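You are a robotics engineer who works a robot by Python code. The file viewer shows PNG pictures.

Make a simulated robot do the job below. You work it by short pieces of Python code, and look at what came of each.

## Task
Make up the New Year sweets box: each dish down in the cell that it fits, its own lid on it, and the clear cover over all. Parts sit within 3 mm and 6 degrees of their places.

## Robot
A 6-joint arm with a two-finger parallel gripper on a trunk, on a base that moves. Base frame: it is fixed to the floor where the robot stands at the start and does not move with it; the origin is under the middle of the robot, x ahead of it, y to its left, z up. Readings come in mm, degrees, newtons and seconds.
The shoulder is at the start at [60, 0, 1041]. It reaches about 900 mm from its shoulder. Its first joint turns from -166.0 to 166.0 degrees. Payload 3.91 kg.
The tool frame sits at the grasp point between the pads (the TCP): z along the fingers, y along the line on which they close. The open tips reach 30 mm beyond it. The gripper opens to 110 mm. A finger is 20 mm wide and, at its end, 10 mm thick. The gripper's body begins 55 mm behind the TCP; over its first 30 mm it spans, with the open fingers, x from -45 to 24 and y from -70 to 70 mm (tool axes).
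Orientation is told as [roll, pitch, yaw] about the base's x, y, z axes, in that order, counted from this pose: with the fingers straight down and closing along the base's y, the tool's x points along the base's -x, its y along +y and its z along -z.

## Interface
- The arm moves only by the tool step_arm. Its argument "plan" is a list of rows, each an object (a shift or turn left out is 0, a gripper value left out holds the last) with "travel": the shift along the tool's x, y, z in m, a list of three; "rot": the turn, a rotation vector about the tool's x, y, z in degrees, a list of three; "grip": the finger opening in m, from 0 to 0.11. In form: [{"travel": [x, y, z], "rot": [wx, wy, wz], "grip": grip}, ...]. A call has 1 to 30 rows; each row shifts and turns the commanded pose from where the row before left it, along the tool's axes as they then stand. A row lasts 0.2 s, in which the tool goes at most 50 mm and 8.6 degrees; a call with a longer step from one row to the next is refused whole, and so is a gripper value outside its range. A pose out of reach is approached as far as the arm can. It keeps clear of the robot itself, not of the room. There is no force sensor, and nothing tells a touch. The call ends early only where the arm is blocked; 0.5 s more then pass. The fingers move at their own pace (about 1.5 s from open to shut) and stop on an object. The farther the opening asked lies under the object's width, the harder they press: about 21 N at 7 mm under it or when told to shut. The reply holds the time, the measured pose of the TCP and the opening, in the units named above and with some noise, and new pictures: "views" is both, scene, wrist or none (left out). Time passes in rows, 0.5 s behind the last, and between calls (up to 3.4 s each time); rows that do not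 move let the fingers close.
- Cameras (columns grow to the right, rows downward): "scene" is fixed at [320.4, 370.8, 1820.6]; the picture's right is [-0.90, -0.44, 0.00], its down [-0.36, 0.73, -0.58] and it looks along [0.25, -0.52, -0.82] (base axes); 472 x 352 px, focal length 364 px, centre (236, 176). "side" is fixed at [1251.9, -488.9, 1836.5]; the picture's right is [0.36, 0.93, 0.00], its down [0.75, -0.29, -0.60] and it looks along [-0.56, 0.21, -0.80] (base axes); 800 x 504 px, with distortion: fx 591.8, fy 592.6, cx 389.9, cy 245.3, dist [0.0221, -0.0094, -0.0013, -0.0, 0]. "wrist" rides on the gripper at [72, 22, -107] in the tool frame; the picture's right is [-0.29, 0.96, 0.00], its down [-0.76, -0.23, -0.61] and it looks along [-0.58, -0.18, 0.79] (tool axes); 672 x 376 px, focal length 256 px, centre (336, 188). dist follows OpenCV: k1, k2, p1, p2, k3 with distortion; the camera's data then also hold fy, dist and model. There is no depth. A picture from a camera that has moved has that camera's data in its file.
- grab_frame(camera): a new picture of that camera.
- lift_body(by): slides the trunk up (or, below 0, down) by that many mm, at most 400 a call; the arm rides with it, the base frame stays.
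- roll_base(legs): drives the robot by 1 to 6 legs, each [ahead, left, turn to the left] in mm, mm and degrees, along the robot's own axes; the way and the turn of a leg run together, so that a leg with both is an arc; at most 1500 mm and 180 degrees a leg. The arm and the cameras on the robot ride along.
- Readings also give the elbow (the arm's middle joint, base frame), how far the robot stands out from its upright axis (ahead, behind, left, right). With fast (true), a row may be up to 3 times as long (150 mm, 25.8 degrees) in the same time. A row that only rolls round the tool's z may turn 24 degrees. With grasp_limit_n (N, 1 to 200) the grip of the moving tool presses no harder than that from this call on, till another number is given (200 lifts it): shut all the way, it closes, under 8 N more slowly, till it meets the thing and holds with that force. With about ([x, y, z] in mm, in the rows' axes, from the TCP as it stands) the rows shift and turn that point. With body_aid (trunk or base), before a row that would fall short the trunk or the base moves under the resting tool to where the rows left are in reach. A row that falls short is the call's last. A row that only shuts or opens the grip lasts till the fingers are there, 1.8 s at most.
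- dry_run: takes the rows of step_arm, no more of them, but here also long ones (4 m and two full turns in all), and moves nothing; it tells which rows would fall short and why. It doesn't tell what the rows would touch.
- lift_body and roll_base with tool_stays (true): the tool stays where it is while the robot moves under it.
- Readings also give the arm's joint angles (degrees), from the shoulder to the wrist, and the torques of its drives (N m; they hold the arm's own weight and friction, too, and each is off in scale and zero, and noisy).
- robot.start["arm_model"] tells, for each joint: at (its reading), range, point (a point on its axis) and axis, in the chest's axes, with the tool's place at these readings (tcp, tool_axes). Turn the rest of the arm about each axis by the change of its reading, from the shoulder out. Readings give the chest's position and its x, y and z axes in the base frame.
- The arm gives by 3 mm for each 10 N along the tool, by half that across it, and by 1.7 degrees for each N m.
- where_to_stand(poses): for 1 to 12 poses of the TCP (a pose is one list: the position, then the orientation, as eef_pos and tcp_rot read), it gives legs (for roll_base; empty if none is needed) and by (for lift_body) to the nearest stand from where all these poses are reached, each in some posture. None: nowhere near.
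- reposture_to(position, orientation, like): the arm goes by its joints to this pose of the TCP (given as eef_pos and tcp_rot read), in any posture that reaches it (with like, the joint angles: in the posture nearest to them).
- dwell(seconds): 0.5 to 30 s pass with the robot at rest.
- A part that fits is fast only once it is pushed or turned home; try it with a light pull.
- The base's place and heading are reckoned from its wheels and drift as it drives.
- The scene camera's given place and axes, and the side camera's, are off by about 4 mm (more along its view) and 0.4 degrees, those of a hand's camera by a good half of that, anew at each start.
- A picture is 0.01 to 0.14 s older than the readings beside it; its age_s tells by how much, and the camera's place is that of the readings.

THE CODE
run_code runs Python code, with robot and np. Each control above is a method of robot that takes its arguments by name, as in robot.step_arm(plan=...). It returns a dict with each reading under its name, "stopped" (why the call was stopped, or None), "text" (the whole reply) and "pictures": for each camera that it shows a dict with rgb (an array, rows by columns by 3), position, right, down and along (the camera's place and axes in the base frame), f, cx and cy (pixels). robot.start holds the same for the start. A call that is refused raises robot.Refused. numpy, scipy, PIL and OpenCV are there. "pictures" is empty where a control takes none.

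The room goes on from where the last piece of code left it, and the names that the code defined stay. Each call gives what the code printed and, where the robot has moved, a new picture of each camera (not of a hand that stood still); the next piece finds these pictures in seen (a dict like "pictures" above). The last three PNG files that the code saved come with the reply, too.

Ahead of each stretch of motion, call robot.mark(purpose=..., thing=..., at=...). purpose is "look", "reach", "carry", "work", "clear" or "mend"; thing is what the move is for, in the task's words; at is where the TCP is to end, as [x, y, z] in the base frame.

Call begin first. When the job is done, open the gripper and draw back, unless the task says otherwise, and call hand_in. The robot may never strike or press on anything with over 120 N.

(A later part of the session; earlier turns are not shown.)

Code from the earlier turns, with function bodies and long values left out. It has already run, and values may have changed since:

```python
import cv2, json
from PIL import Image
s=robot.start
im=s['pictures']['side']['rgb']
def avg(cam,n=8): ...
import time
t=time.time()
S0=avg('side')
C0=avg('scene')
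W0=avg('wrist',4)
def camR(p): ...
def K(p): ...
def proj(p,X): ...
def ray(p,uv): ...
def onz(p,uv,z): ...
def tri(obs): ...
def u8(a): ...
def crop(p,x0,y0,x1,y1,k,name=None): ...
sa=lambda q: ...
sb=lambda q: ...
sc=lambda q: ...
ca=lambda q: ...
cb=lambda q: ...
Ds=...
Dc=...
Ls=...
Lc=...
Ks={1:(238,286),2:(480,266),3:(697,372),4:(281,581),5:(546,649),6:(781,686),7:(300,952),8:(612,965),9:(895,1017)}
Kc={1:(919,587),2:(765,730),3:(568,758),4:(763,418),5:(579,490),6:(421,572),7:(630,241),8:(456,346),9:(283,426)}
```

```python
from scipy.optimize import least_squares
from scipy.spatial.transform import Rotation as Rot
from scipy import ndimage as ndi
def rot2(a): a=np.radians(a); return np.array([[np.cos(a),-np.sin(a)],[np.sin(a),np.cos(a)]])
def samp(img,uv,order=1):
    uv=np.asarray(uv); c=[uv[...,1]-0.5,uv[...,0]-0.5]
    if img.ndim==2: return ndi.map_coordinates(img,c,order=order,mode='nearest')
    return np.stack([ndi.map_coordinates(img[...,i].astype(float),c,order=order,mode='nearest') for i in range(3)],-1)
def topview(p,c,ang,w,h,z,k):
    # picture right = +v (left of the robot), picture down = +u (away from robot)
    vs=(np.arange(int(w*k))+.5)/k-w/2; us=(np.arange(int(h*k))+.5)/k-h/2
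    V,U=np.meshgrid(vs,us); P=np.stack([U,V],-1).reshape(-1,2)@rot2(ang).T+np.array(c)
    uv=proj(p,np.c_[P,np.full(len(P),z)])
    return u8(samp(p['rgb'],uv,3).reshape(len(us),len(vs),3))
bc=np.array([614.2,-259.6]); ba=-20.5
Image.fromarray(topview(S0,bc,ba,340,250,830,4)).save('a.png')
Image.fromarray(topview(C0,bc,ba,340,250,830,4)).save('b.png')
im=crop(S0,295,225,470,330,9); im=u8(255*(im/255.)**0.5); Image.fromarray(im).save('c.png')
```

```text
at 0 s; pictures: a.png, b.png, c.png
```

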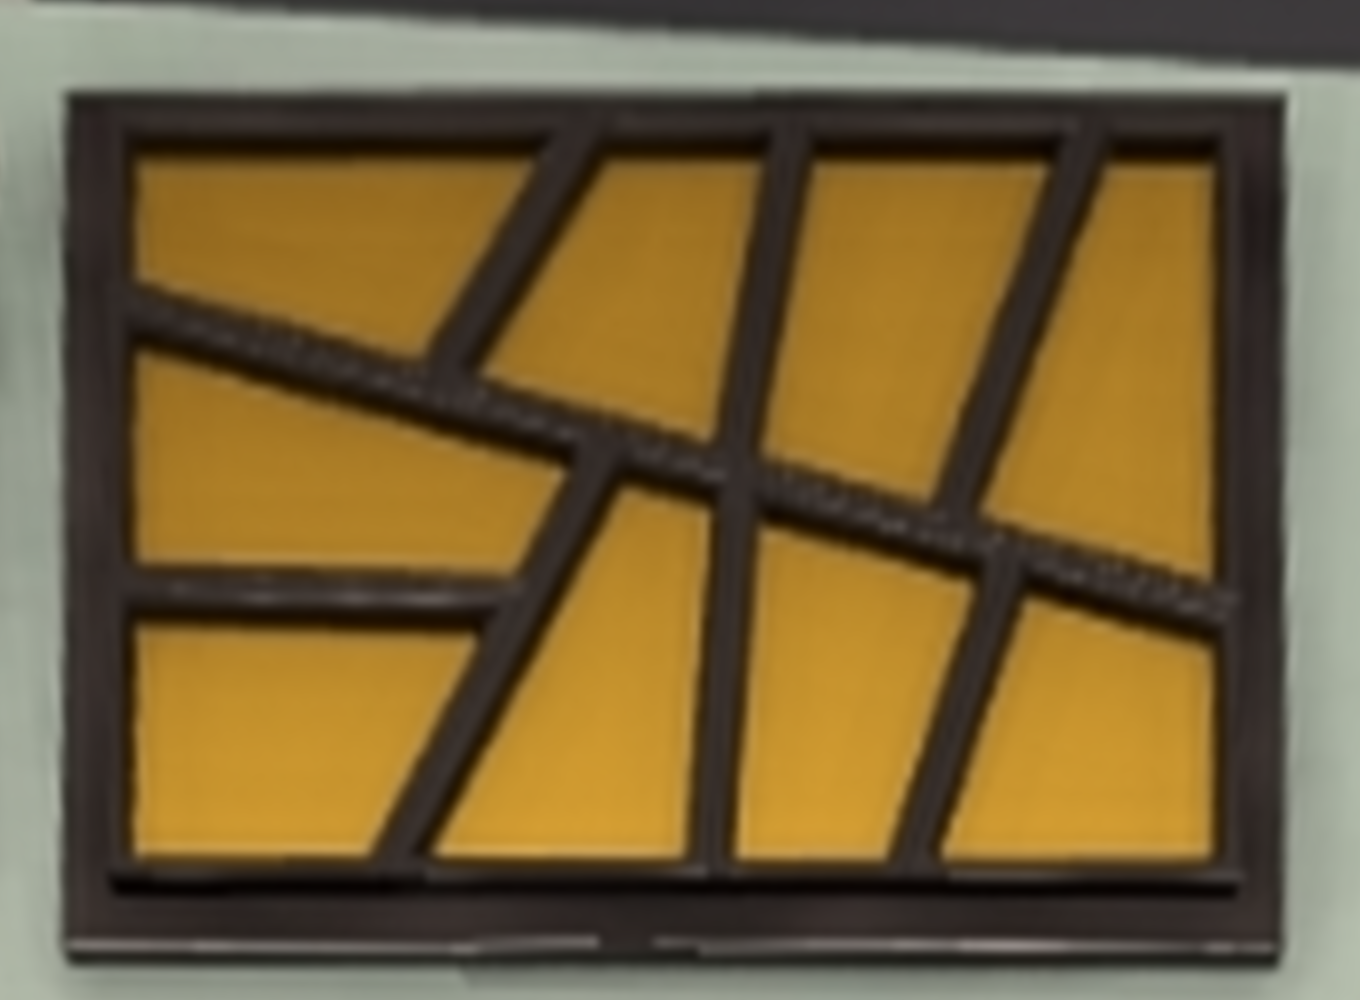

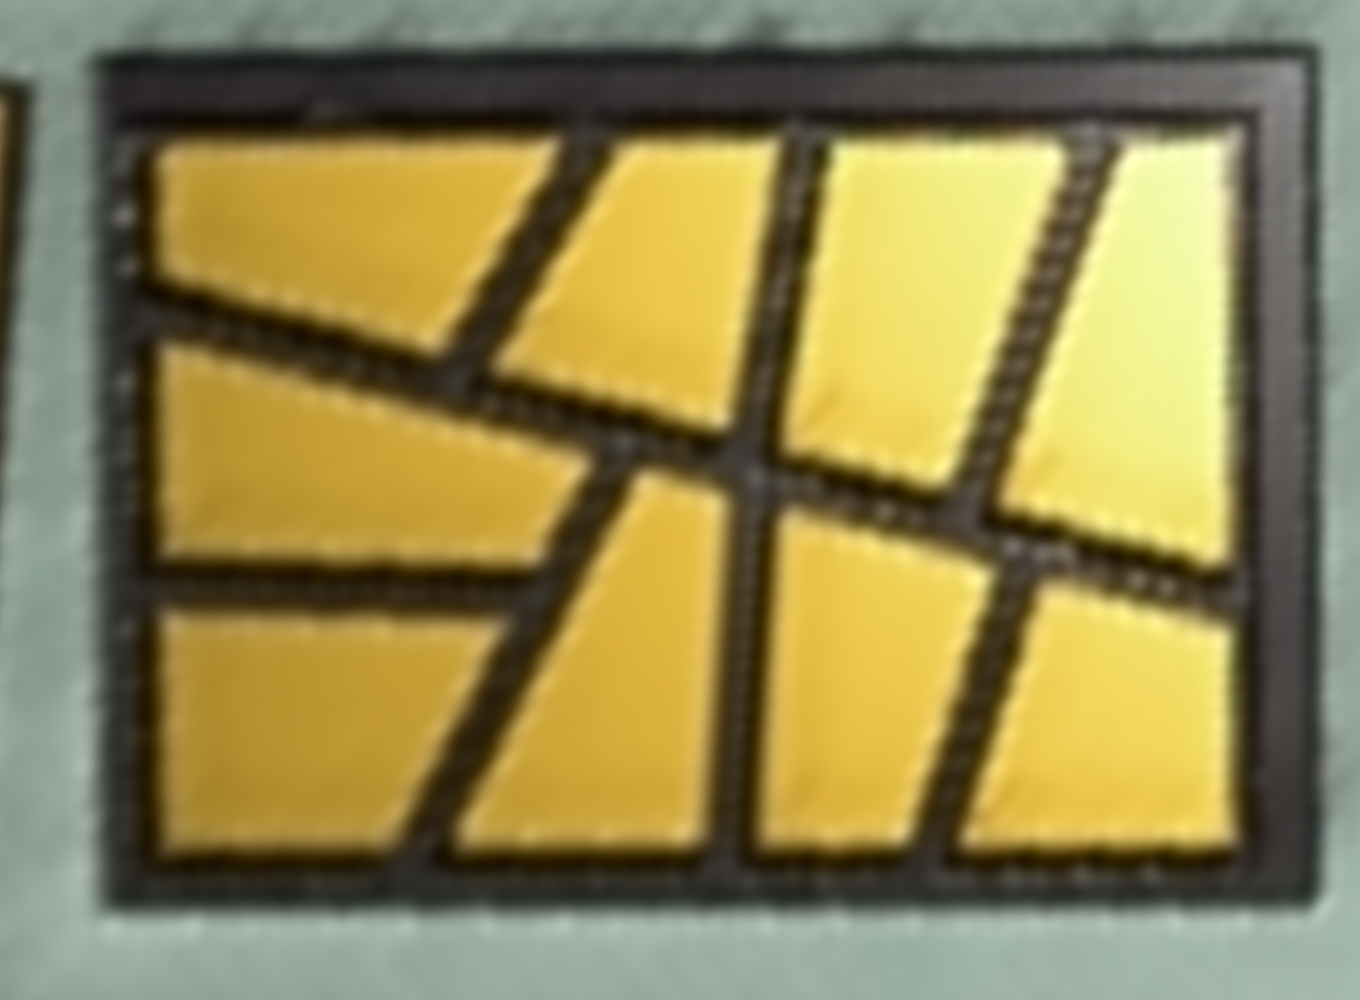

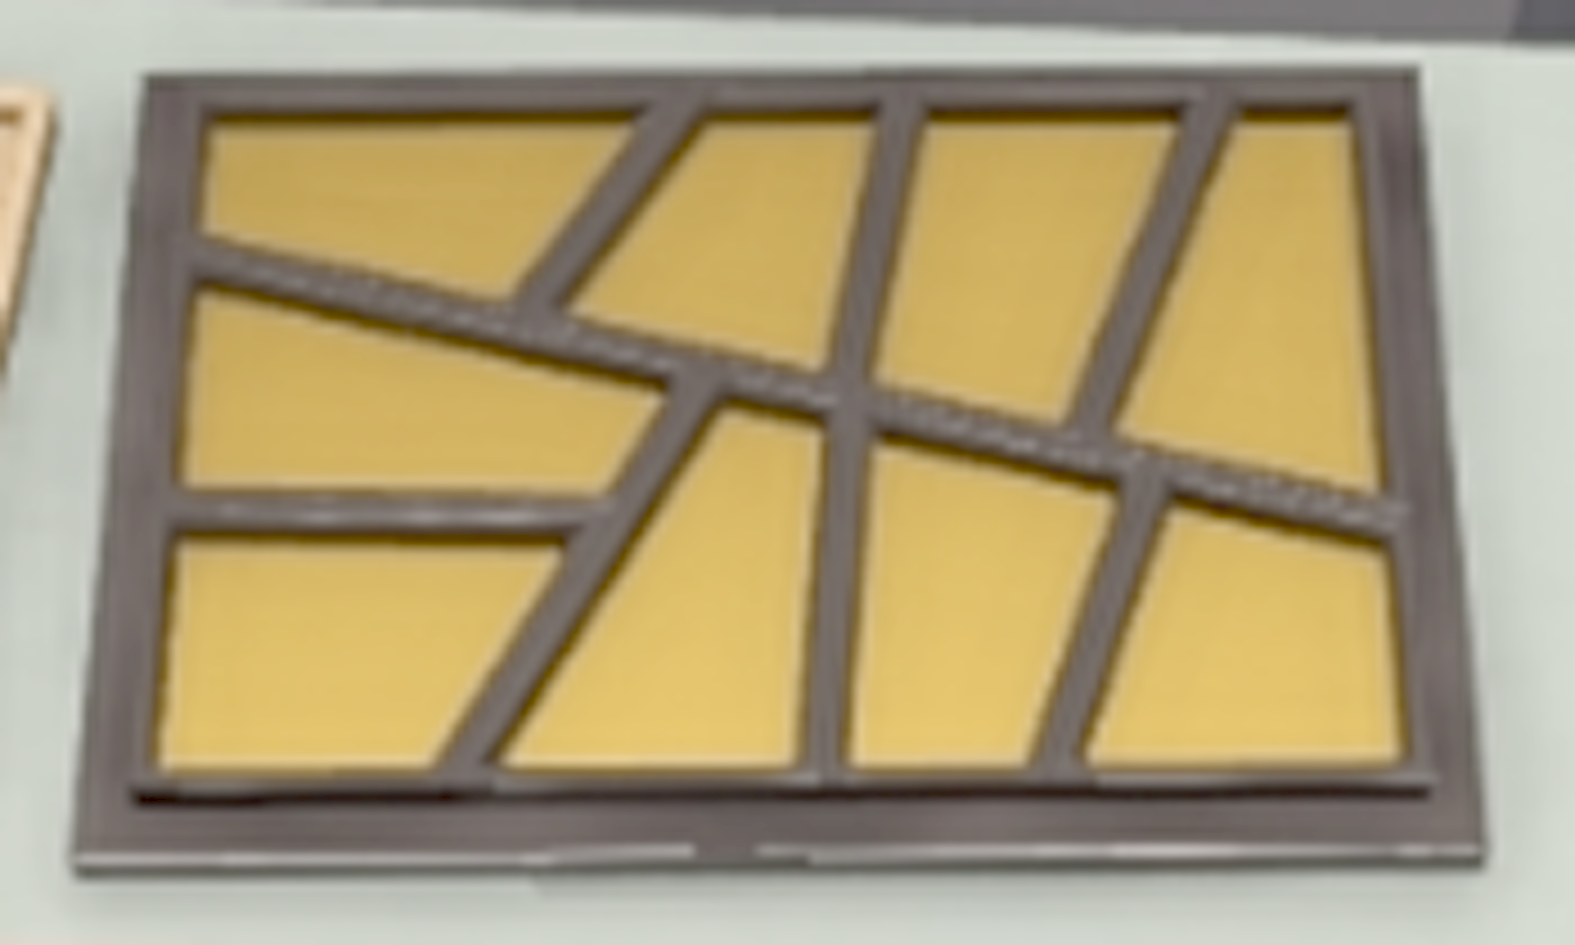

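```python
cellpx={'A':[(133,133),(553,133),(427,362),(133,283)],'B':[(608,133),(770,133),(717,443),(467,372)],'C':[(815,133),(1062,133),(928,503),(760,455)],
'D':[(1110,133),(1218,133),(1215,582),(975,515)],'E':[(133,328),(578,450),(518,572),(133,565)],'F':[(133,608),(495,615),(368,862),(133,860)],
'G':[(625,462),(712,487),(690,862),(425,862)],'H':[(760,500),(985,560),(888,862),(735,862)],'I':[(1028,572),(1215,625),(1213,862),(937,862)]}
def area(P): x,y=P[:,0],P[:,1]; return .5*np.sum(x*np.roll(y,-1)-y*np.roll(x,-1))
def ccw(P): return P if area(P)>0 else P[::-1].copy()
def centroid(P):
    x,y=P[:,0],P[:,1]; c=x*np.roll(y,-1)-y*np.roll(x,-1); return np.array([((x+np.roll(x,-1))*c).sum(),((y+np.roll(y,-1))*c).sum()])/(3*c.sum())
def normals(P):
    e=np.roll(P,-1,0)-P; e/=np.linalg.norm(e,axis=1)[:,None]; return np.c_[e[:,1],-e[:,0]]
def inset(P,d):
    n=normals(P); c=(n*P).sum(1)-d
    return np.array([np.linalg.solve(np.array([n[i-1],n[i]]),[c[i-1],c[i]]) for i in range(len(P))])
def kabsch(A,B):
    a,b=A.mean(0),B.mean(0); H=(A-a).T@(B-b); th=np.degrees(np.arctan2(H[0,1]-H[1,0],H[0,0]+H[1,1]))
    t=b-rot2(th)@a; return th,t,np.sqrt((((A@rot2(th).T+t)-B)**2).sum(1).mean())
cells0={k:ccw((np.array(v)[:,::-1]/4.-[125,170])@rot2(ba).T+bc) for k,v in cellpx.items()}
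dish0={k:ccw(onz(S0,sa(v),854)[:,:2]) for k,v in Ds.items()}
lid0={k:ccw(onz(S0,sc(v),824.5)[:,:2]) for k,v in Ls.items()}
def match(P):
    r=[]
    for c,Q in cells0.items():
        for s_ in range(4):
            best=min((kabsch(np.roll(P,-s_,0),inset(Q,d))[2],d) for d in np.arange(-2,5,.25))
            th=kabsch(np.roll(P,-s_,0),inset(Q,best[1]))[0]
            r.append((round(best[0],1),c,s_,best[1],round(th,1)))
    return sorted(r)
dm={};lm={}
for k,P in dish0.items(): r=match(P); print('dish',k,centroid(P),[tuple(map(lambda x:x if isinstance(x,(str,int)) else float(x),q)) for q in r[:3]]); dm[r[0][1]]=(k,np.roll(P,-r[0][2],0),r[0][4])
for k,P in lid0.items(): r=match(P); print('lid',k,centroid(P),[tuple(map(lambda x:x if isinstance(x,(str,int)) else float(x),q)) for q in r[:3]]); lm[r[0][1]]=(k,np.roll(P,-r[0][2],0),r[0][4])
for c,Q in cells0.items(): print(c,centroid(Q),np.linalg.norm(np.roll(Q,-1,0)-Q,axis=1))
```

```text
dish 1 [ 437.97 -678.  ] [(1.0, 'E', 1, 1.5, -71.6), (5.9, 'G', 0, 0.5, 12.8), (7.3, 'D', 0, 1.75, 16.5)]
dish 2 [ 471.08 -578.26] [(2.0, 'I', 2, 2.5, 161.0), (7.3, 'F', 0, 4.75, -18.9), (9.0, 'F', 3, 4.75, 73.9)]
dish 3 [ 513.41 -493.15] [(0.6, 'B', 1, 2.5, -27.4), (7.0, 'H', 3, 4.25, 159.3), (7.8, 'I', 1, 3.0, -19.2)]
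dish 4 [ 534.52 -733.94] [(0.9, 'D', 3, 2.5, 97.8), (6.9, 'E', 0, 3.25, 9.8), (7.7, 'G', 3, 2.0, 94.5)]
dish 5 [ 587.06 -640.16] [(0.4, 'F', 3, 2.25, 87.2), (8.9, 'I', 1, -1.0, -92.9), (9.0, 'I', 2, -0.75, 174.1)]
dish 6 [ 638.31 -542.14] [(1.3, 'A', 3, 2.25, 99.0), (7.2, 'H', 2, 0.75, -171.6), (9.8, 'D', 0, 4.75, 8.4)]
dish 7 [ 657.11 -797.81] [(1.6, 'C', 0, 1.75, -4.2), (7.7, 'H', 0, 0.0, -1.9), (8.8, 'B', 2, -1.5, 171.0)]
dish 8 [ 717.57 -714.15] [(1.3, 'H', 2, 2.25, 166.1), (5.8, 'A', 3, 4.75, 76.7), (5.8, 'B', 0, 0.75, -20.4)]
dish 9 [ 747.49 -623.96] [(0.7, 'G', 1, 2.0, -71.7), (5.9, 'E', 2, 3.5, -155.9), (8.3, 'D', 1, 3.75, -68.2)]
lid 1 [700.91   4.45] [(0.9, 'D', 2, 1.5, -172.4), (7.9, 'E', 3, 2.5, 99.4), (8.7, 'G', 2, 1.25, -175.7)]
lid 2 [736.51  96.47] [(0.6, 'C', 2, 1.5, 147.9), (7.6, 'H', 2, -0.25, 150.2), (9.2, 'E', 1, 4.0, -117.4)]
lid 3 [817.59 148.43] [(1.1, 'G', 0, 1.5, -18.9), (5.9, 'E', 1, 3.0, -103.2), (8.3, 'C', 2, 0.5, 161.6)]
lid 4 [836.54 -50.44] [(0.6, 'H', 2, 1.75, 175.2), (5.9, 'A', 3, 4.25, 85.9), (6.2, 'B', 0, 0.25, -11.3)]
lid 5 [890.64  31.97] [(0.5, 'E', 3, 1.5, 88.8), (6.0, 'G', 2, 0.5, 173.1), (7.6, 'D', 2, 1.75, 177.0)]
lid 6 [938.53 100.  ] [(1.0, 'F', 1, 1.5, -71.1), (9.3, 'I', 0, -1.25, 15.7), (9.5, 'I', 3, -1.5, 108.8)]
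lid 7 [ 964.69 -113.71] [(0.8, 'I', 2, 1.75, 164.8), (7.7, 'F', 0, 4.75, -15.1), (8.4, 'B', 2, 2.25, 156.5)]
lid 8 [1006.62  -16.3 ] [(0.4, 'B', 2, 1.75, 149.0), (6.8, 'H', 0, 3.75, -24.3), (8.0, 'I', 2, 2.25, 157.3)]
lid 9 [1056.42   65.94] [(0.7, 'A', 1, 1.5, -79.4), (6.9, 'H', 0, -0.25, 10.1), (9.6, 'D', 2, 4.0, -170.0)]
A [ 518.91 -318.19] [ 76.11  65.34 105.    37.5 ]
B [ 559.77 -250.03] [64.97 78.62 40.5  69.37]
C [ 585.72 -191.18] [43.68 98.38 61.75 81.67]
D [ 622.51 -143.58] [ 62.29 112.25  27.   101.29]
E [ 576.43 -341.26] [ 96.27  33.99 115.36  59.25]
F [ 632.78 -372.19] [58.75 69.43 90.52 63.  ]
G [ 654.01 -295.09] [ 66.25  93.91  22.63 111.8 ]
H [ 671.43 -237.78] [38.25 79.3  58.22 90.72]
I [ 705.84 -183.79] [69.   59.25 48.59 75.99]
at 0 s; pictures: none, as the robot has not moved
```

```python
TA=-23.3
def uvf(X): X=np.atleast_2d(X); return X[:,:2]@rot2(TA)
crop(C0,240,90,472,352,5,'a.png'); crop(W0,0,0,672,376,2,'b.png')
im=crop(C0,60,230,330,352,5); Image.fromarray(u8(255*(im/255.)**0.6)).save('c.png')
print('leg foot',uvf(onz(C0,(326,226),0)),'rack leg',onz(C0,(380,122),0),onz(S0,(56,176),0),'bin',onz(S0,(150,172),0))
print(W0['position'],W0['right'],W0['down'],W0['along'])
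for i in range(5):
    r=robot.grab_frame(camera='wrist'); p=r['pictures']['wrist']; print(p['position'],np.round(p['along']*1000,1),np.round(p['right']*1000,1))
print(r.keys(), r['text'])
```

```text
leg foot [[ 535.4  -529.92]] rack leg [[  195.61 -1623.51     0.  ]] [[ -857.11 -1177.92     0.  ]] bin [[-741.4  -808.89   -0.  ]]
[  75.3 -375.2 1201.8] [0.29 0.96 0.  ] [ 0.76 -0.23  0.61] [ 0.58 -0.18 -0.79]
[  75.3 -375.2 1201.8] [ 583.2 -175.4 -793.2] [289.2 957.3   0.9]
[  75.3 -375.2 1201.8] [ 583.2 -175.4 -793.2] [289.2 957.3   0.9]
[  75.3 -375.2 1201.8] [ 583.2 -175.4 -793.2] [289.2 957.3   0.9]
[  75.3 -375.2 1201.8] [ 583.2 -175.4 -793.2] [289.2 957.3   0.9]
[  75.3 -375.2 1201.8] [ 583.2 -175.4 -793.2] [289.2 957.3   0.9]
dict_keys(['stopped', 'text', 'taken', 'pictures']) taken
at 0 s; pictures: a.png, b.png, c.png
```

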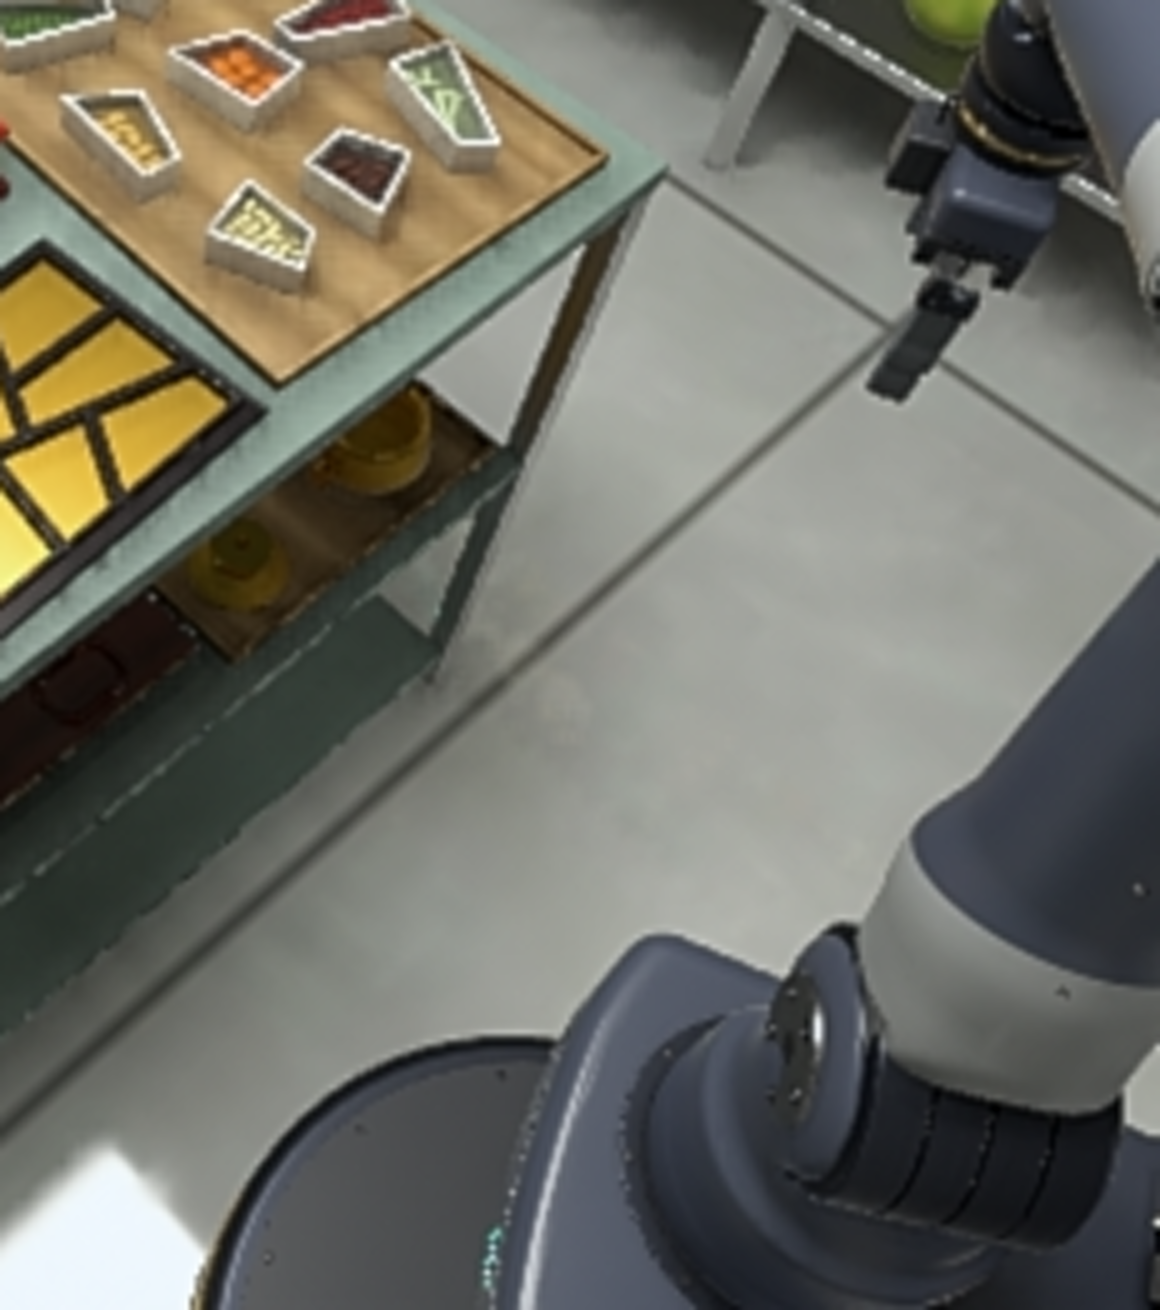

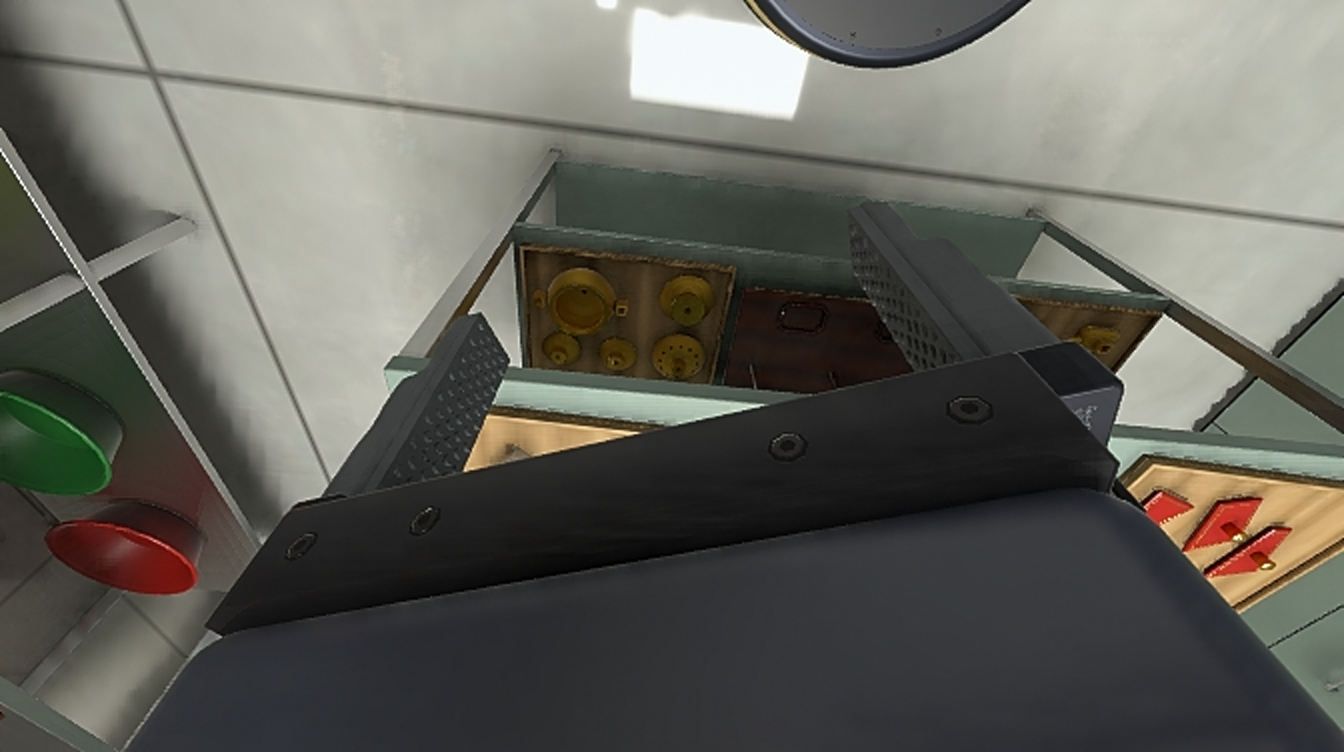

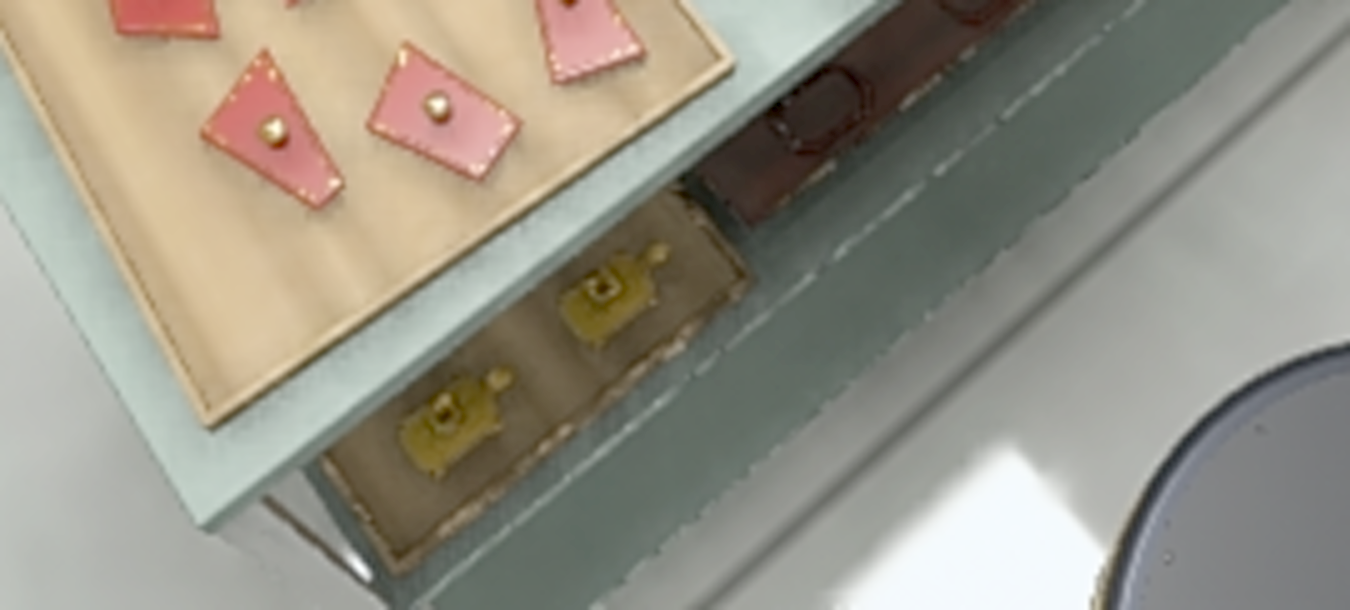

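```python
def segdist(p,a,b):
    t=np.clip(np.dot(p-a,b-a)/np.dot(b-a,b-a),0,1); return np.linalg.norm(p-a-t*(b-a))
def polydist(P,Q):
    if any(cv2.pointPolygonTest(Q.astype(np.float32),tuple(map(float,p)),False)>0 for p in P) or any(cv2.pointPolygonTest(P.astype(np.float32),tuple(map(float,p)),False)>0 for p in Q): return 0.
    return min(min(segdist(p,Q[i],Q[(i+1)%len(Q)]) for p in P for i in range(len(Q))),min(segdist(q,P[i],P[(i+1)%len(P)]) for q in Q for i in range(len(P))))
def wallgrip(P,i,t=2.6):
    n=normals(P)[i]; e=np.array([-n[1],n[0]]); c=centroid(P)
    g=c+n*(np.dot(P[i]-c,n)-t/2); return g,n,e
def finger(g,n,e,a,b): return np.array([g+n*a-10*e,g+n*b-10*e,g+n*b+10*e,g+n*a+10*e])
for c in 'ABCDEFGHI':
    k,P,th=dm[c]; Q=inset(cells0[c],2.25)
    for i in range(4):
        g,n,e=wallgrip(P,i); g2,n2,e2=wallgrip(Q,i)
        L=np.linalg.norm(P[(i+1)%4]-P[i])
        if L<50: continue
        fo=finger(g,n,e,8,18); fi=finger(g,n,e,-18,-8); Pi=inset(P,2.6)
        cin=min(cv2.pointPolygonTest(Pi.astype(np.float32),tuple(map(float,p)),True) for p in fi[[0,3]])
        cin2=min(segdist(p,Pi[j],Pi[(j+1)%4]) for p in fi for j in range(4) if j!=i)
        cout=min((round(polydist(fo,dm[d][1]),1),d) for d in dm if d!=c)
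        nb=[d for d in cells0 if d!=c and polydist(finger(g2,n2,e2,6,16),inset(cells0[d],2.25))<5]
        print(c,k,'wall',i,'len %.0f lever %.0f'%(L,np.linalg.norm(g-centroid(P))),'inner %.1f'%min(cin,cin2),'outer',float(cout[0]),cout[1],'nb',nb,'uv',uvf(g)[0].round(),uvf(g2)[0].round(),'n %.0f -> %.0f'%(np.degrees(np.arctan2(n[1],n[0])),np.degrees(np.arctan2(n2[1],n2[0]))))
print(uvf(onz(W0,[(277,75),(516,105)],0)), uvf(onz(W0,[(194,186),(600,223)],812)))
```

```text
A 6 wall 0 len 71 lever 22 inner 16.7 outer 41.6 F nb ['E'] uv [ 793. -266.] [625. -92.] n -134 -> -36
A 6 wall 1 len 60 lever 34 inner 4.0 outer 40.2 F nb ['B'] uv [ 828. -266.] [618. -56.] n -61 -> 41
A 6 wall 2 len 101 lever 19 inner 16.7 outer 100.3 B nb [] uv [ 803. -227.] [583. -88.] n 61 -> 160
B 3 wall 0 len 59 lever 29 inner 12.0 outer 39.5 A nb ['E', 'G'] uv [ 695. -242.] [642. -15.] n -8 -> -36
B 3 wall 1 len 72 lever 22 inner 16.7 outer 90.4 A nb ['C'] uv [ 659. -229.] [616.  14.] n 87 -> 60
B 3 wall 3 len 64 lever 22 inner 15.8 outer 27.5 I nb ['A'] uv [ 666. -272.] [603. -28.] n -114 -> -141
C 7 wall 1 len 92 lever 23 inner 16.7 outer 36.1 H nb ['D'] uv [ 924. -451.] [620.  76.] n 54 -> 50
C 7 wall 2 len 59 lever 37 inner 8.1 outer 61.3 D nb [] uv [ 882. -478.] [576.  54.] n 164 -> 159
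C 7 wall 3 len 76 lever 25 inner 16.7 outer 108.3 D nb ['B'] uv [ 918. -498.] [611.  33.] n -117 -> -120
D 4 wall 0 len 58 lever 41 inner 11.0 outer 51.4 E nb ['I'] uv [ 767. -501.] [669. 105.] n -133 -> -36
D 4 wall 1 len 106 lever 19 inner 16.7 outer 58.0 C nb [] uv [ 801. -464.] [628. 133.] n -28 -> 69
D 4 wall 3 len 97 lever 20 inner 16.7 outer 25.6 E nb ['C'] uv [ 763. -454.] [623.  95.] n 131 -> -130
E 1 wall 0 len 93 lever 22 inner 16.7 outer 33.8 I nb ['F'] uv [ 676. -429.] [685. -85.] n 51 -> -22
E 1 wall 2 len 110 lever 21 inner 16.7 outer 79.9 D nb ['A'] uv [ 660. -467.] [646. -81.] n -144 -> 144
E 1 wall 3 len 58 lever 44 inner 10.6 outer 21.7 D nb [] uv [ 712. -462.] [ 667. -129.] n -40 -> -110
F 5 wall 0 len 56 lever 30 inner 10.7 outer 2.3 D nb [] uv [ 795. -385.] [758. -90.] n -108 -> -21
F 5 wall 1 len 64 lever 31 inner 9.1 outer 34.4 D nb ['G'] uv [ 821. -367.] [741. -64.] n -45 -> 42
F 5 wall 2 len 85 lever 26 inner 16.7 outer 38.4 A nb ['E'] uv [ 791. -330.] [703. -92.] n 71 -> 158
F 5 wall 3 len 59 lever 34 inner 15.0 outer 46.0 I nb [] uv [ 758. -359.] [ 730. -126.] n 162 -> -111
G 9 wall 0 len 62 lever 37 inner 7.7 outer 78.5 A nb [] uv [ 943. -242.] [755. -10.] n 52 -> -20
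G 9 wall 1 len 89 lever 21 inner 16.2 outer 49.3 A nb ['H'] uv [ 913. -271.] [718.   8.] n 138 -> 66
G 9 wall 3 len 106 lever 19 inner 16.4 outer 36.8 H nb ['F'] uv [ 947. -290.] [710. -29.] n -66 -> -137
H 8 wall 1 len 72 lever 22 inner 16.7 outer 38.3 C nb ['I'] uv [ 941. -394.] [716.  68.] n -114 -> 52
H 8 wall 2 len 54 lever 35 inner 10.9 outer 74.4 G nb ['C'] uv [ 977. -372.] [676.  55.] n -22 -> 145
H 8 wall 3 len 85 lever 21 inner 16.7 outer 12.6 G nb ['G'] uv [ 937. -352.] [710.  27.] n 79 -> -114
I 2 wall 0 len 66 lever 26 inner 16.3 outer 43.2 E nb [] uv [ 637. -355.] [749. 112.] n 180 -> -21
I 2 wall 1 len 51 lever 28 inner 13.4 outer 32.6 E nb [] uv [ 672. -371.] [720. 137.] n -92 -> 69
I 2 wall 3 len 69 lever 25 inner 16.7 outer 28.2 B nb ['H'] uv [ 660. -320.] [715.  87.] n 70 -> -128
[[ 537.05 -540.19]
 [ 544.36  583.88]] [[ 540.58 -550.78]
 [ 545.4   294.72]]
at 0 s; pictures: none, as the robot has not moved
```

```python
WALL={'F':2,'E':2,'A':2,'B':1,'C':1,'D':1,'G':1,'H':1,'I':0}
NAME={'A':'dish of yellow sweets','B':'dish of lotus seeds','C':'dish of pink strips','D':'dish of red seeds','E':'dish of pale green strips','F':'dish of orange sweets','G':'dish of green seeds','H':'dish of beige slices','I':'dish of brown strips'}
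g,n,e=wallgrip(dm['F'][1],2)
robot.mark(purpose='reach',thing=NAME['F'],at=[float(g[0]),float(g[1]),872.])
r=robot.roll_base(legs=[[53,-408,0]])
print(r['text'])
```

```text
t: 2.6
eef_pos: [205.2, -797.5, 1094.3]
tcp_rot: [0.0, 0.0, 0.7]
finger_gap: 110.0
joint angles: [77.6, 17.9, 0.0, 83.6, 0.0, 78.5, -77.6]
joint torques: [0.08, -11.68, -0.63, -8.09, -0.01, 0.06, 0.06]
elbow: [133.8, -481.2, 1398.2]
trunk travel left (down, up): [-481.0, 109.0]
robot x, y, heading: [53.4, -400.2, 0.7]
stands out: [296.0, 296.0, 296.0, 467.0]
chest position: [53.7, -403.1, 1040.4]
chest axes: [[1.0, 0.0097, 0.0002], [-0.0097, 1.0, -0.0001], [-0.0002, 0.0001, 1.0]]
at 3 s; pictures: scene, wrist, side
```

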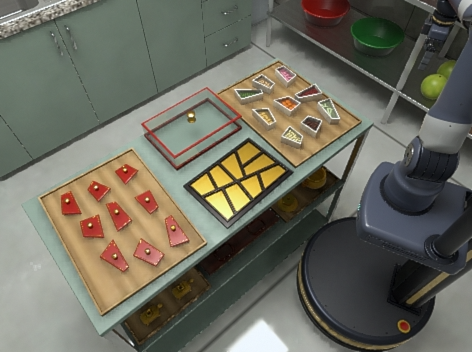

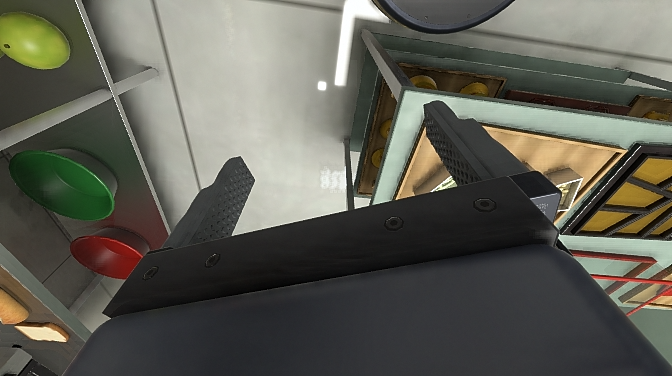

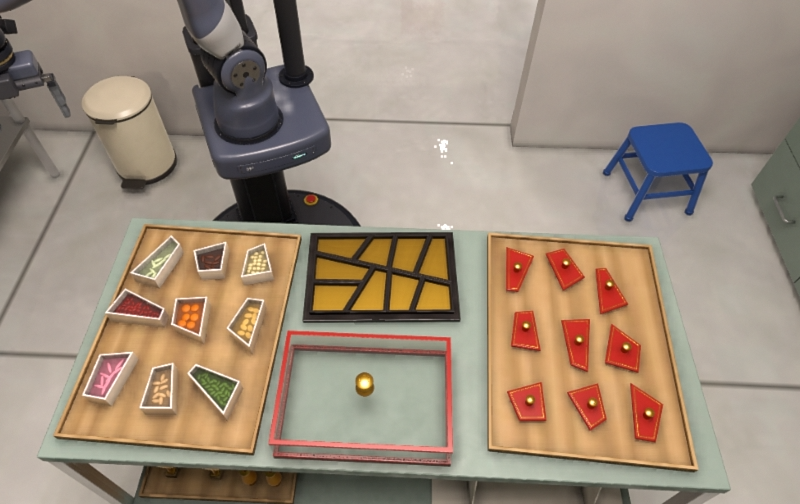

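```python
R0=np.diag([-1.,1.,-1.])
def Rof(rpy): return Rot.from_euler('xyz',rpy,degrees=True).as_matrix()@R0
def rpyof(R): return Rot.from_matrix(R@R0).as_euler('xyz',degrees=True)
LOG=[]; FR=[]
CMD={'p':np.array([205.0,-798.0,1094.6]),'rpy':np.array([0,0,0.62]),'g':110.}
def mkpath(wps,vmax=46.,wmax=8.2,acc=16.,vend=5.,blend=40.,slow=None):
    # wps: list of (x,y,z,yaw[,roll,pitch]); returns list of poses, one per row, on a path with rounded corners
    P=[np.r_[CMD['p'],CMD['rpy'][2],CMD['rpy'][:2]]]+[np.r_[np.array(w,float),np.zeros(6-len(w))] for w in wps]
    bl=blend if hasattr(blend,'__len__') else [blend]*len(P)
    pts=[P[0]]
    for i in range(1,len(P)-1):
        a,b,c=P[i-1],P[i],P[i+1]; la=np.linalg.norm((b-a)[:3])+1e-6; lc=np.linalg.norm((c-b)[:3])+1e-6
        B=bl[i-1] if hasattr(bl[i-1],'__len__') else (bl[i-1],bl[i-1])
        fa=min(B[0]/la,0.5 if i>1 else 0.95); fc=min(B[1]/lc,0.5 if i<len(P)-2 else 0.95)
        p0=b+(a-b)*fa; p2=b+(c-b)*fc
        pts+=list(np.linspace(pts[-1],p0,60)[1:])
        pts+=[(1-t)**2*p0+2*t*(1-t)*b+t*t*p2 for t in np.linspace(0,1,40)[1:]]
    pts+=list(np.linspace(pts[-1],P[-1],60)[1:]); pts=np.array(pts)
    d=np.diff(pts,axis=0); ds=np.maximum(np.linalg.norm(d[:,:3],axis=1),np.linalg.norm(d[:,3:],axis=1)*vmax/wmax)
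    keep=np.r_[True,ds>1e-7]; pts=pts[keep]; ds=ds[ds>1e-7]; s=np.r_[0,np.cumsum(ds)]
    if len(ds)==0: return [P[-1]]
    ss=np.linspace(0,s[-1],800); v=np.minimum(vmax,np.minimum(np.sqrt(vend**2+2*acc*ss),np.sqrt(vend**2+2*acc*(s[-1]-ss))))
    if slow:
        for (dist,vv) in slow: # dist>0 from the start, <0 from the end
            x=ss-dist if dist>0 else (s[-1]+dist)-ss
            v=np.minimum(v,np.sqrt(vv**2+2*acc*np.maximum(x,0)))
    T=np.r_[0,np.cumsum(np.diff(ss)/(0.5*(v[1:]+v[:-1])))]; N=int(np.ceil(T[-1]))
    sk=np.interp(np.linspace(0,T[-1],N+1)[1:],T,ss)
    return list(np.stack([np.interp(sk,s,pts[:,j]) for j in range(6)],1))
def rows(poses,grips=None):
    p=CMD['p'].copy(); R=Rof(CMD['rpy']); out=[]
    for i,q in enumerate(poses):
        R2=Rof([q[4],q[5],q[3]])
        row={'travel':[float(x) for x in R.T@(q[:3]-p)/1000],'rot':[float(x) for x in Rot.from_matrix(R.T@R2).as_rotvec(degrees=True)]}
        if grips is not None and grips[i] is not None: row['grip']=float(grips[i])/1000
        out.append(row); p=q[:3].copy(); R=R2
    return out
def here(): return np.r_[CMD['p'],CMD['rpy'][2],CMD['rpy'][:2]]
def run(poses,grips=None,tag='',views='wrist',check=True,**kw):
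    pl=rows(poses,grips)
    r=robot.step_arm(plan=pl,views=views,**kw)
    q=poses[-1]; CMD['p']=q[:3].copy(); CMD['rpy']=np.array([q[4],q[5],q[3]])
    if grips is not None:
        for g_ in grips:
            if g_ is not None: CMD['g']=g_
    dp=np.array(r['eef_pos'])-CMD['p']; dr=(np.array(r['tcp_rot'])-CMD['rpy']+180)%360-180
    LOG.append(dict(tag=tag,cmd=here(),r={k:v for k,v in r.items() if k!='pictures'}))
    print(tag,'rows',len(pl),'t',r['t'],'stopped',r['stopped'],'pos',r['eef_pos'],'d',dp,'drot',dr,'gap',r['finger_gap'],'j',r['joint angles'],'trunk',r['chest position'][2])
    if r['stopped']: print(r['text']); raise RuntimeError('stopped')
    return r
def snap(tag,n=3):
    p=avg('wrist',n); p['tag']=tag; p['cmd']=here(); p['eef']=np.array(LOG[-1]['r']['eef_pos']); p['rot']=np.array(LOG[-1]['r']['tcp_rot']); p['gap']=LOG[-1]['r']['finger_gap']
    FR.append(p); return p
poses=mkpath([(470,-672,1005,-14)])
print(robot.dry_run(plan=rows(poses))['text'])
r=run(poses,[20]+[None]*(len(poses)-1),'in')
W=snap('in'); crop(W,0,0,672,376,2,'a.png'); print(W['position'])
```

```text
every row is in reach
in rows 9 t 5.4 stopped None pos [468.3, -671.3, 1007.2] d [-1.7  0.7  2.2] drot [ 0.   0.2 -0.1] gap 19.9 j [37.8, 29.1, 0.0, 84.4, -0.1, 66.7, -23.1] trunk 1041.3
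[ 405.5 -634.6 1113.5]
at 5 s; pictures: scene, wrist, side, a.png
```

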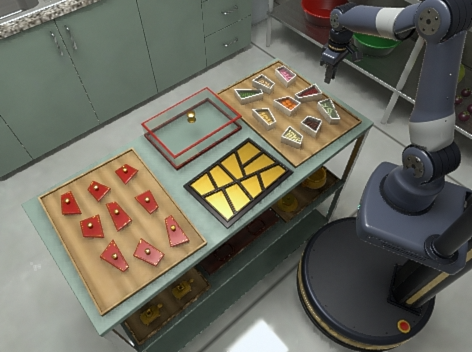

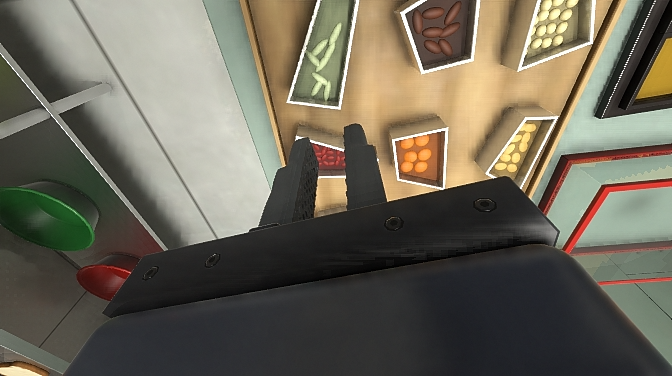

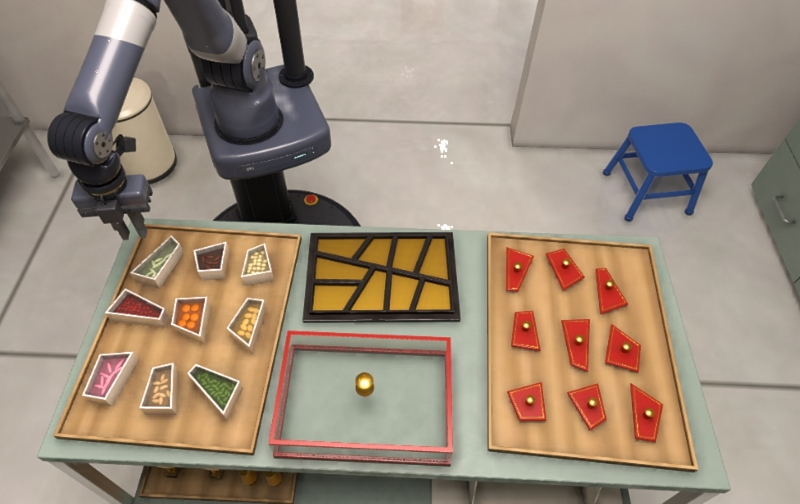

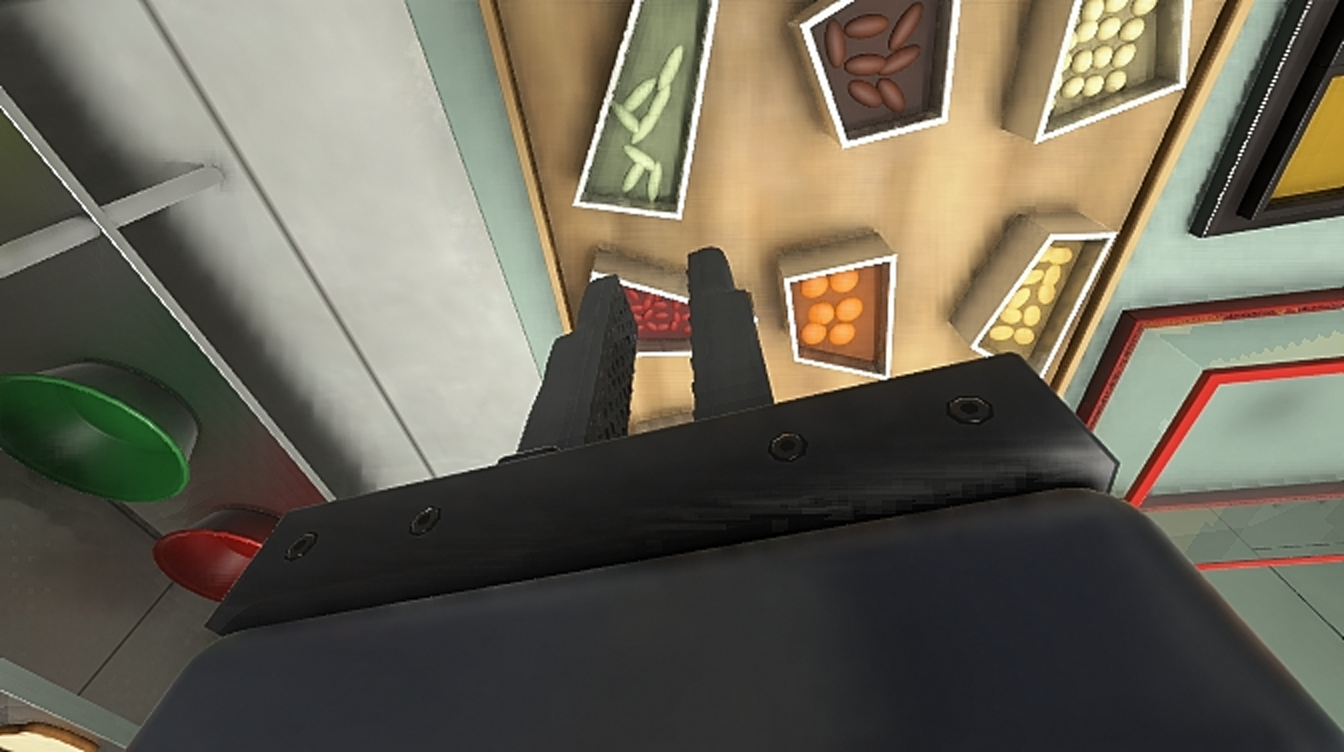

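```python
def overlay(p,polys,k=2,box=None,name='a.png',pts=None,gam=1.):
    x0,y0,x1,y1=box or (0,0,p['rgb'].shape[1],p['rgb'].shape[0])
    im=crop(p,x0,y0,x1,y1,k); im=u8(255*(im/255.)**gam).copy()
    for P,col in polys:
        P=np.array(P)
        for i in range(len(P) if len(P)>2 else 1):
            X=np.linspace(P[i],P[(i+1)%len(P)],10)
            if ((X-p['position'])@camR(p)[2]).min()<20: continue
            uv=(proj(p,X)-[x0,y0])*k-0.5
            cv2.polylines(im,[np.round(uv*16).astype(np.int32)],False,col,1,cv2.LINE_AA,4)
    if pts is not None and len(pts):
        for q in (np.array(pts)-[x0,y0])*k-.5: cv2.circle(im,tuple(np.round(q*16).astype(int)),20,(255,0,255),-1,cv2.LINE_AA,4)
    if name: Image.fromarray(im).save(name)
    return im
def z3(P,z): return np.c_[P,np.full(len(P),z)]
# gripper body mask in the wrist picture
BODY=np.array([(100,318),(143,252),(509,172),(537,168),(565,190),(563,245),(640,325),(672,360),(672,376),(55,376)],np.int32)
MASK=np.zeros((376,672),np.uint8); cv2.fillPoly(MASK,[BODY],1); MASK=cv2.dilate(MASK,np.ones((7,7),np.uint8))
def profiles(p,A,B,rad,trim=4.,step=1.5,ds=0.25):
    L=np.linalg.norm(B-A); X=np.linspace(A+(B-A)*trim/L,B-(B-A)*trim/L,200)
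    X=X[(X-p['position'])@camR(p)[2]>30]
    if len(X)<5: return None
    uv=proj(p,X); H,Wd=p['rgb'].shape[:2]
    ok=(uv[:,0]>2)&(uv[:,0]<Wd-2)&(uv[:,1]>2)&(uv[:,1]<H-2)
    if ok.sum()<5: return None
    uv=uv[ok]; X=X[ok]; s=np.r_[0,np.cumsum(np.linalg.norm(np.diff(uv,axis=0),axis=1))]
    if s[-1]<3: return None
    sk=np.arange(0,s[-1],step); c=np.c_[np.interp(sk,s,uv[:,0]),np.interp(sk,s,uv[:,1])]
    t=uv[-1]-uv[0]; t/=np.linalg.norm(t); n=np.array([-t[1],t[0]])  # for a ccw polygon seen from above n points outward
    o=np.arange(-rad,rad+1e-6,ds); G=c[:,None,:]+o[None,:,None]*n
    good=(G[...,0]>.5)&(G[...,0]<Wd-.5)&(G[...,1]>.5)&(G[...,1]<H-.5)
    if Wd==672: good&=samp(MASK.astype(float),G)<0.01
    return c,n,o,samp(p['rgb'],G),good
def ridge(p,A,B,rad=5,wpx=2.,minv=190):
    pr=profiles(p,A,B,rad+wpx+3)
    if pr is None: return np.zeros((0,2)),np.zeros(0)
    c,n,o,V,good=pr; v=V.min(-1); out=[]; ws=[]
    for i in range(len(c)):
        f=v[i]; sm=ndi.uniform_filter1d(f,max(1,int(wpx*4))); m=(np.abs(o)<=rad)&good[i]
        if not m.any(): continue
        j=np.argmax(np.where(m,sm,-1)); w=int((wpx/2+2)*4)
        if j-w<0 or j+w>=len(o) or not good[i,j-w:j+w+1].all(): continue
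        pk=f[j-2:j+3].max(); lo1=f[j-w:j].min(); lo2=f[j:j+w+1].min()
        if pk<minv or pk-max(lo1,lo2)<35: continue
        j=j-2+np.argmax(f[j-2:j+3])
        h1=(pk+lo1)/2; h2=(pk+lo2)/2; a=j; b=j
        while a>0 and f[a]>h1: a-=1
        while b<len(o)-1 and f[b]>h2: b+=1
        if f[a]>h1 or f[b]>h2: continue
        oa=o[a]+.25*(h1-f[a])/(f[a+1]-f[a]); ob=o[b]-.25*(h2-f[b])/(f[b-1]-f[b])
        if abs(ob-oa-wpx)>1.5+.3*wpx: continue
        out.append(c[i]+n*(oa+ob)/2); ws.append(ob-oa)
    return np.array(out).reshape(-1,2),np.array(ws)
W=FR[0]
overlay(W,[(z3(inset(dm[c][1],1.3),854),(0,255,255)) for c in dm]+[(z3(cells0[c],830),(0,255,0)) for c in cells0],3,(200,0,672,230))
print(W['position']-W['eef'], Rof(W['rot']).T@(W['position']-W['eef']), Rof(W['rot']).T@camR(W).T)
```

```text
[-62.8  36.7 106.3] [  70.22   20.3  -106.06] [[-0.29 -0.76 -0.58]
 [ 0.96 -0.23 -0.18]
 [ 0.   -0.61  0.79]]
at 5 s; pictures: a.png
```

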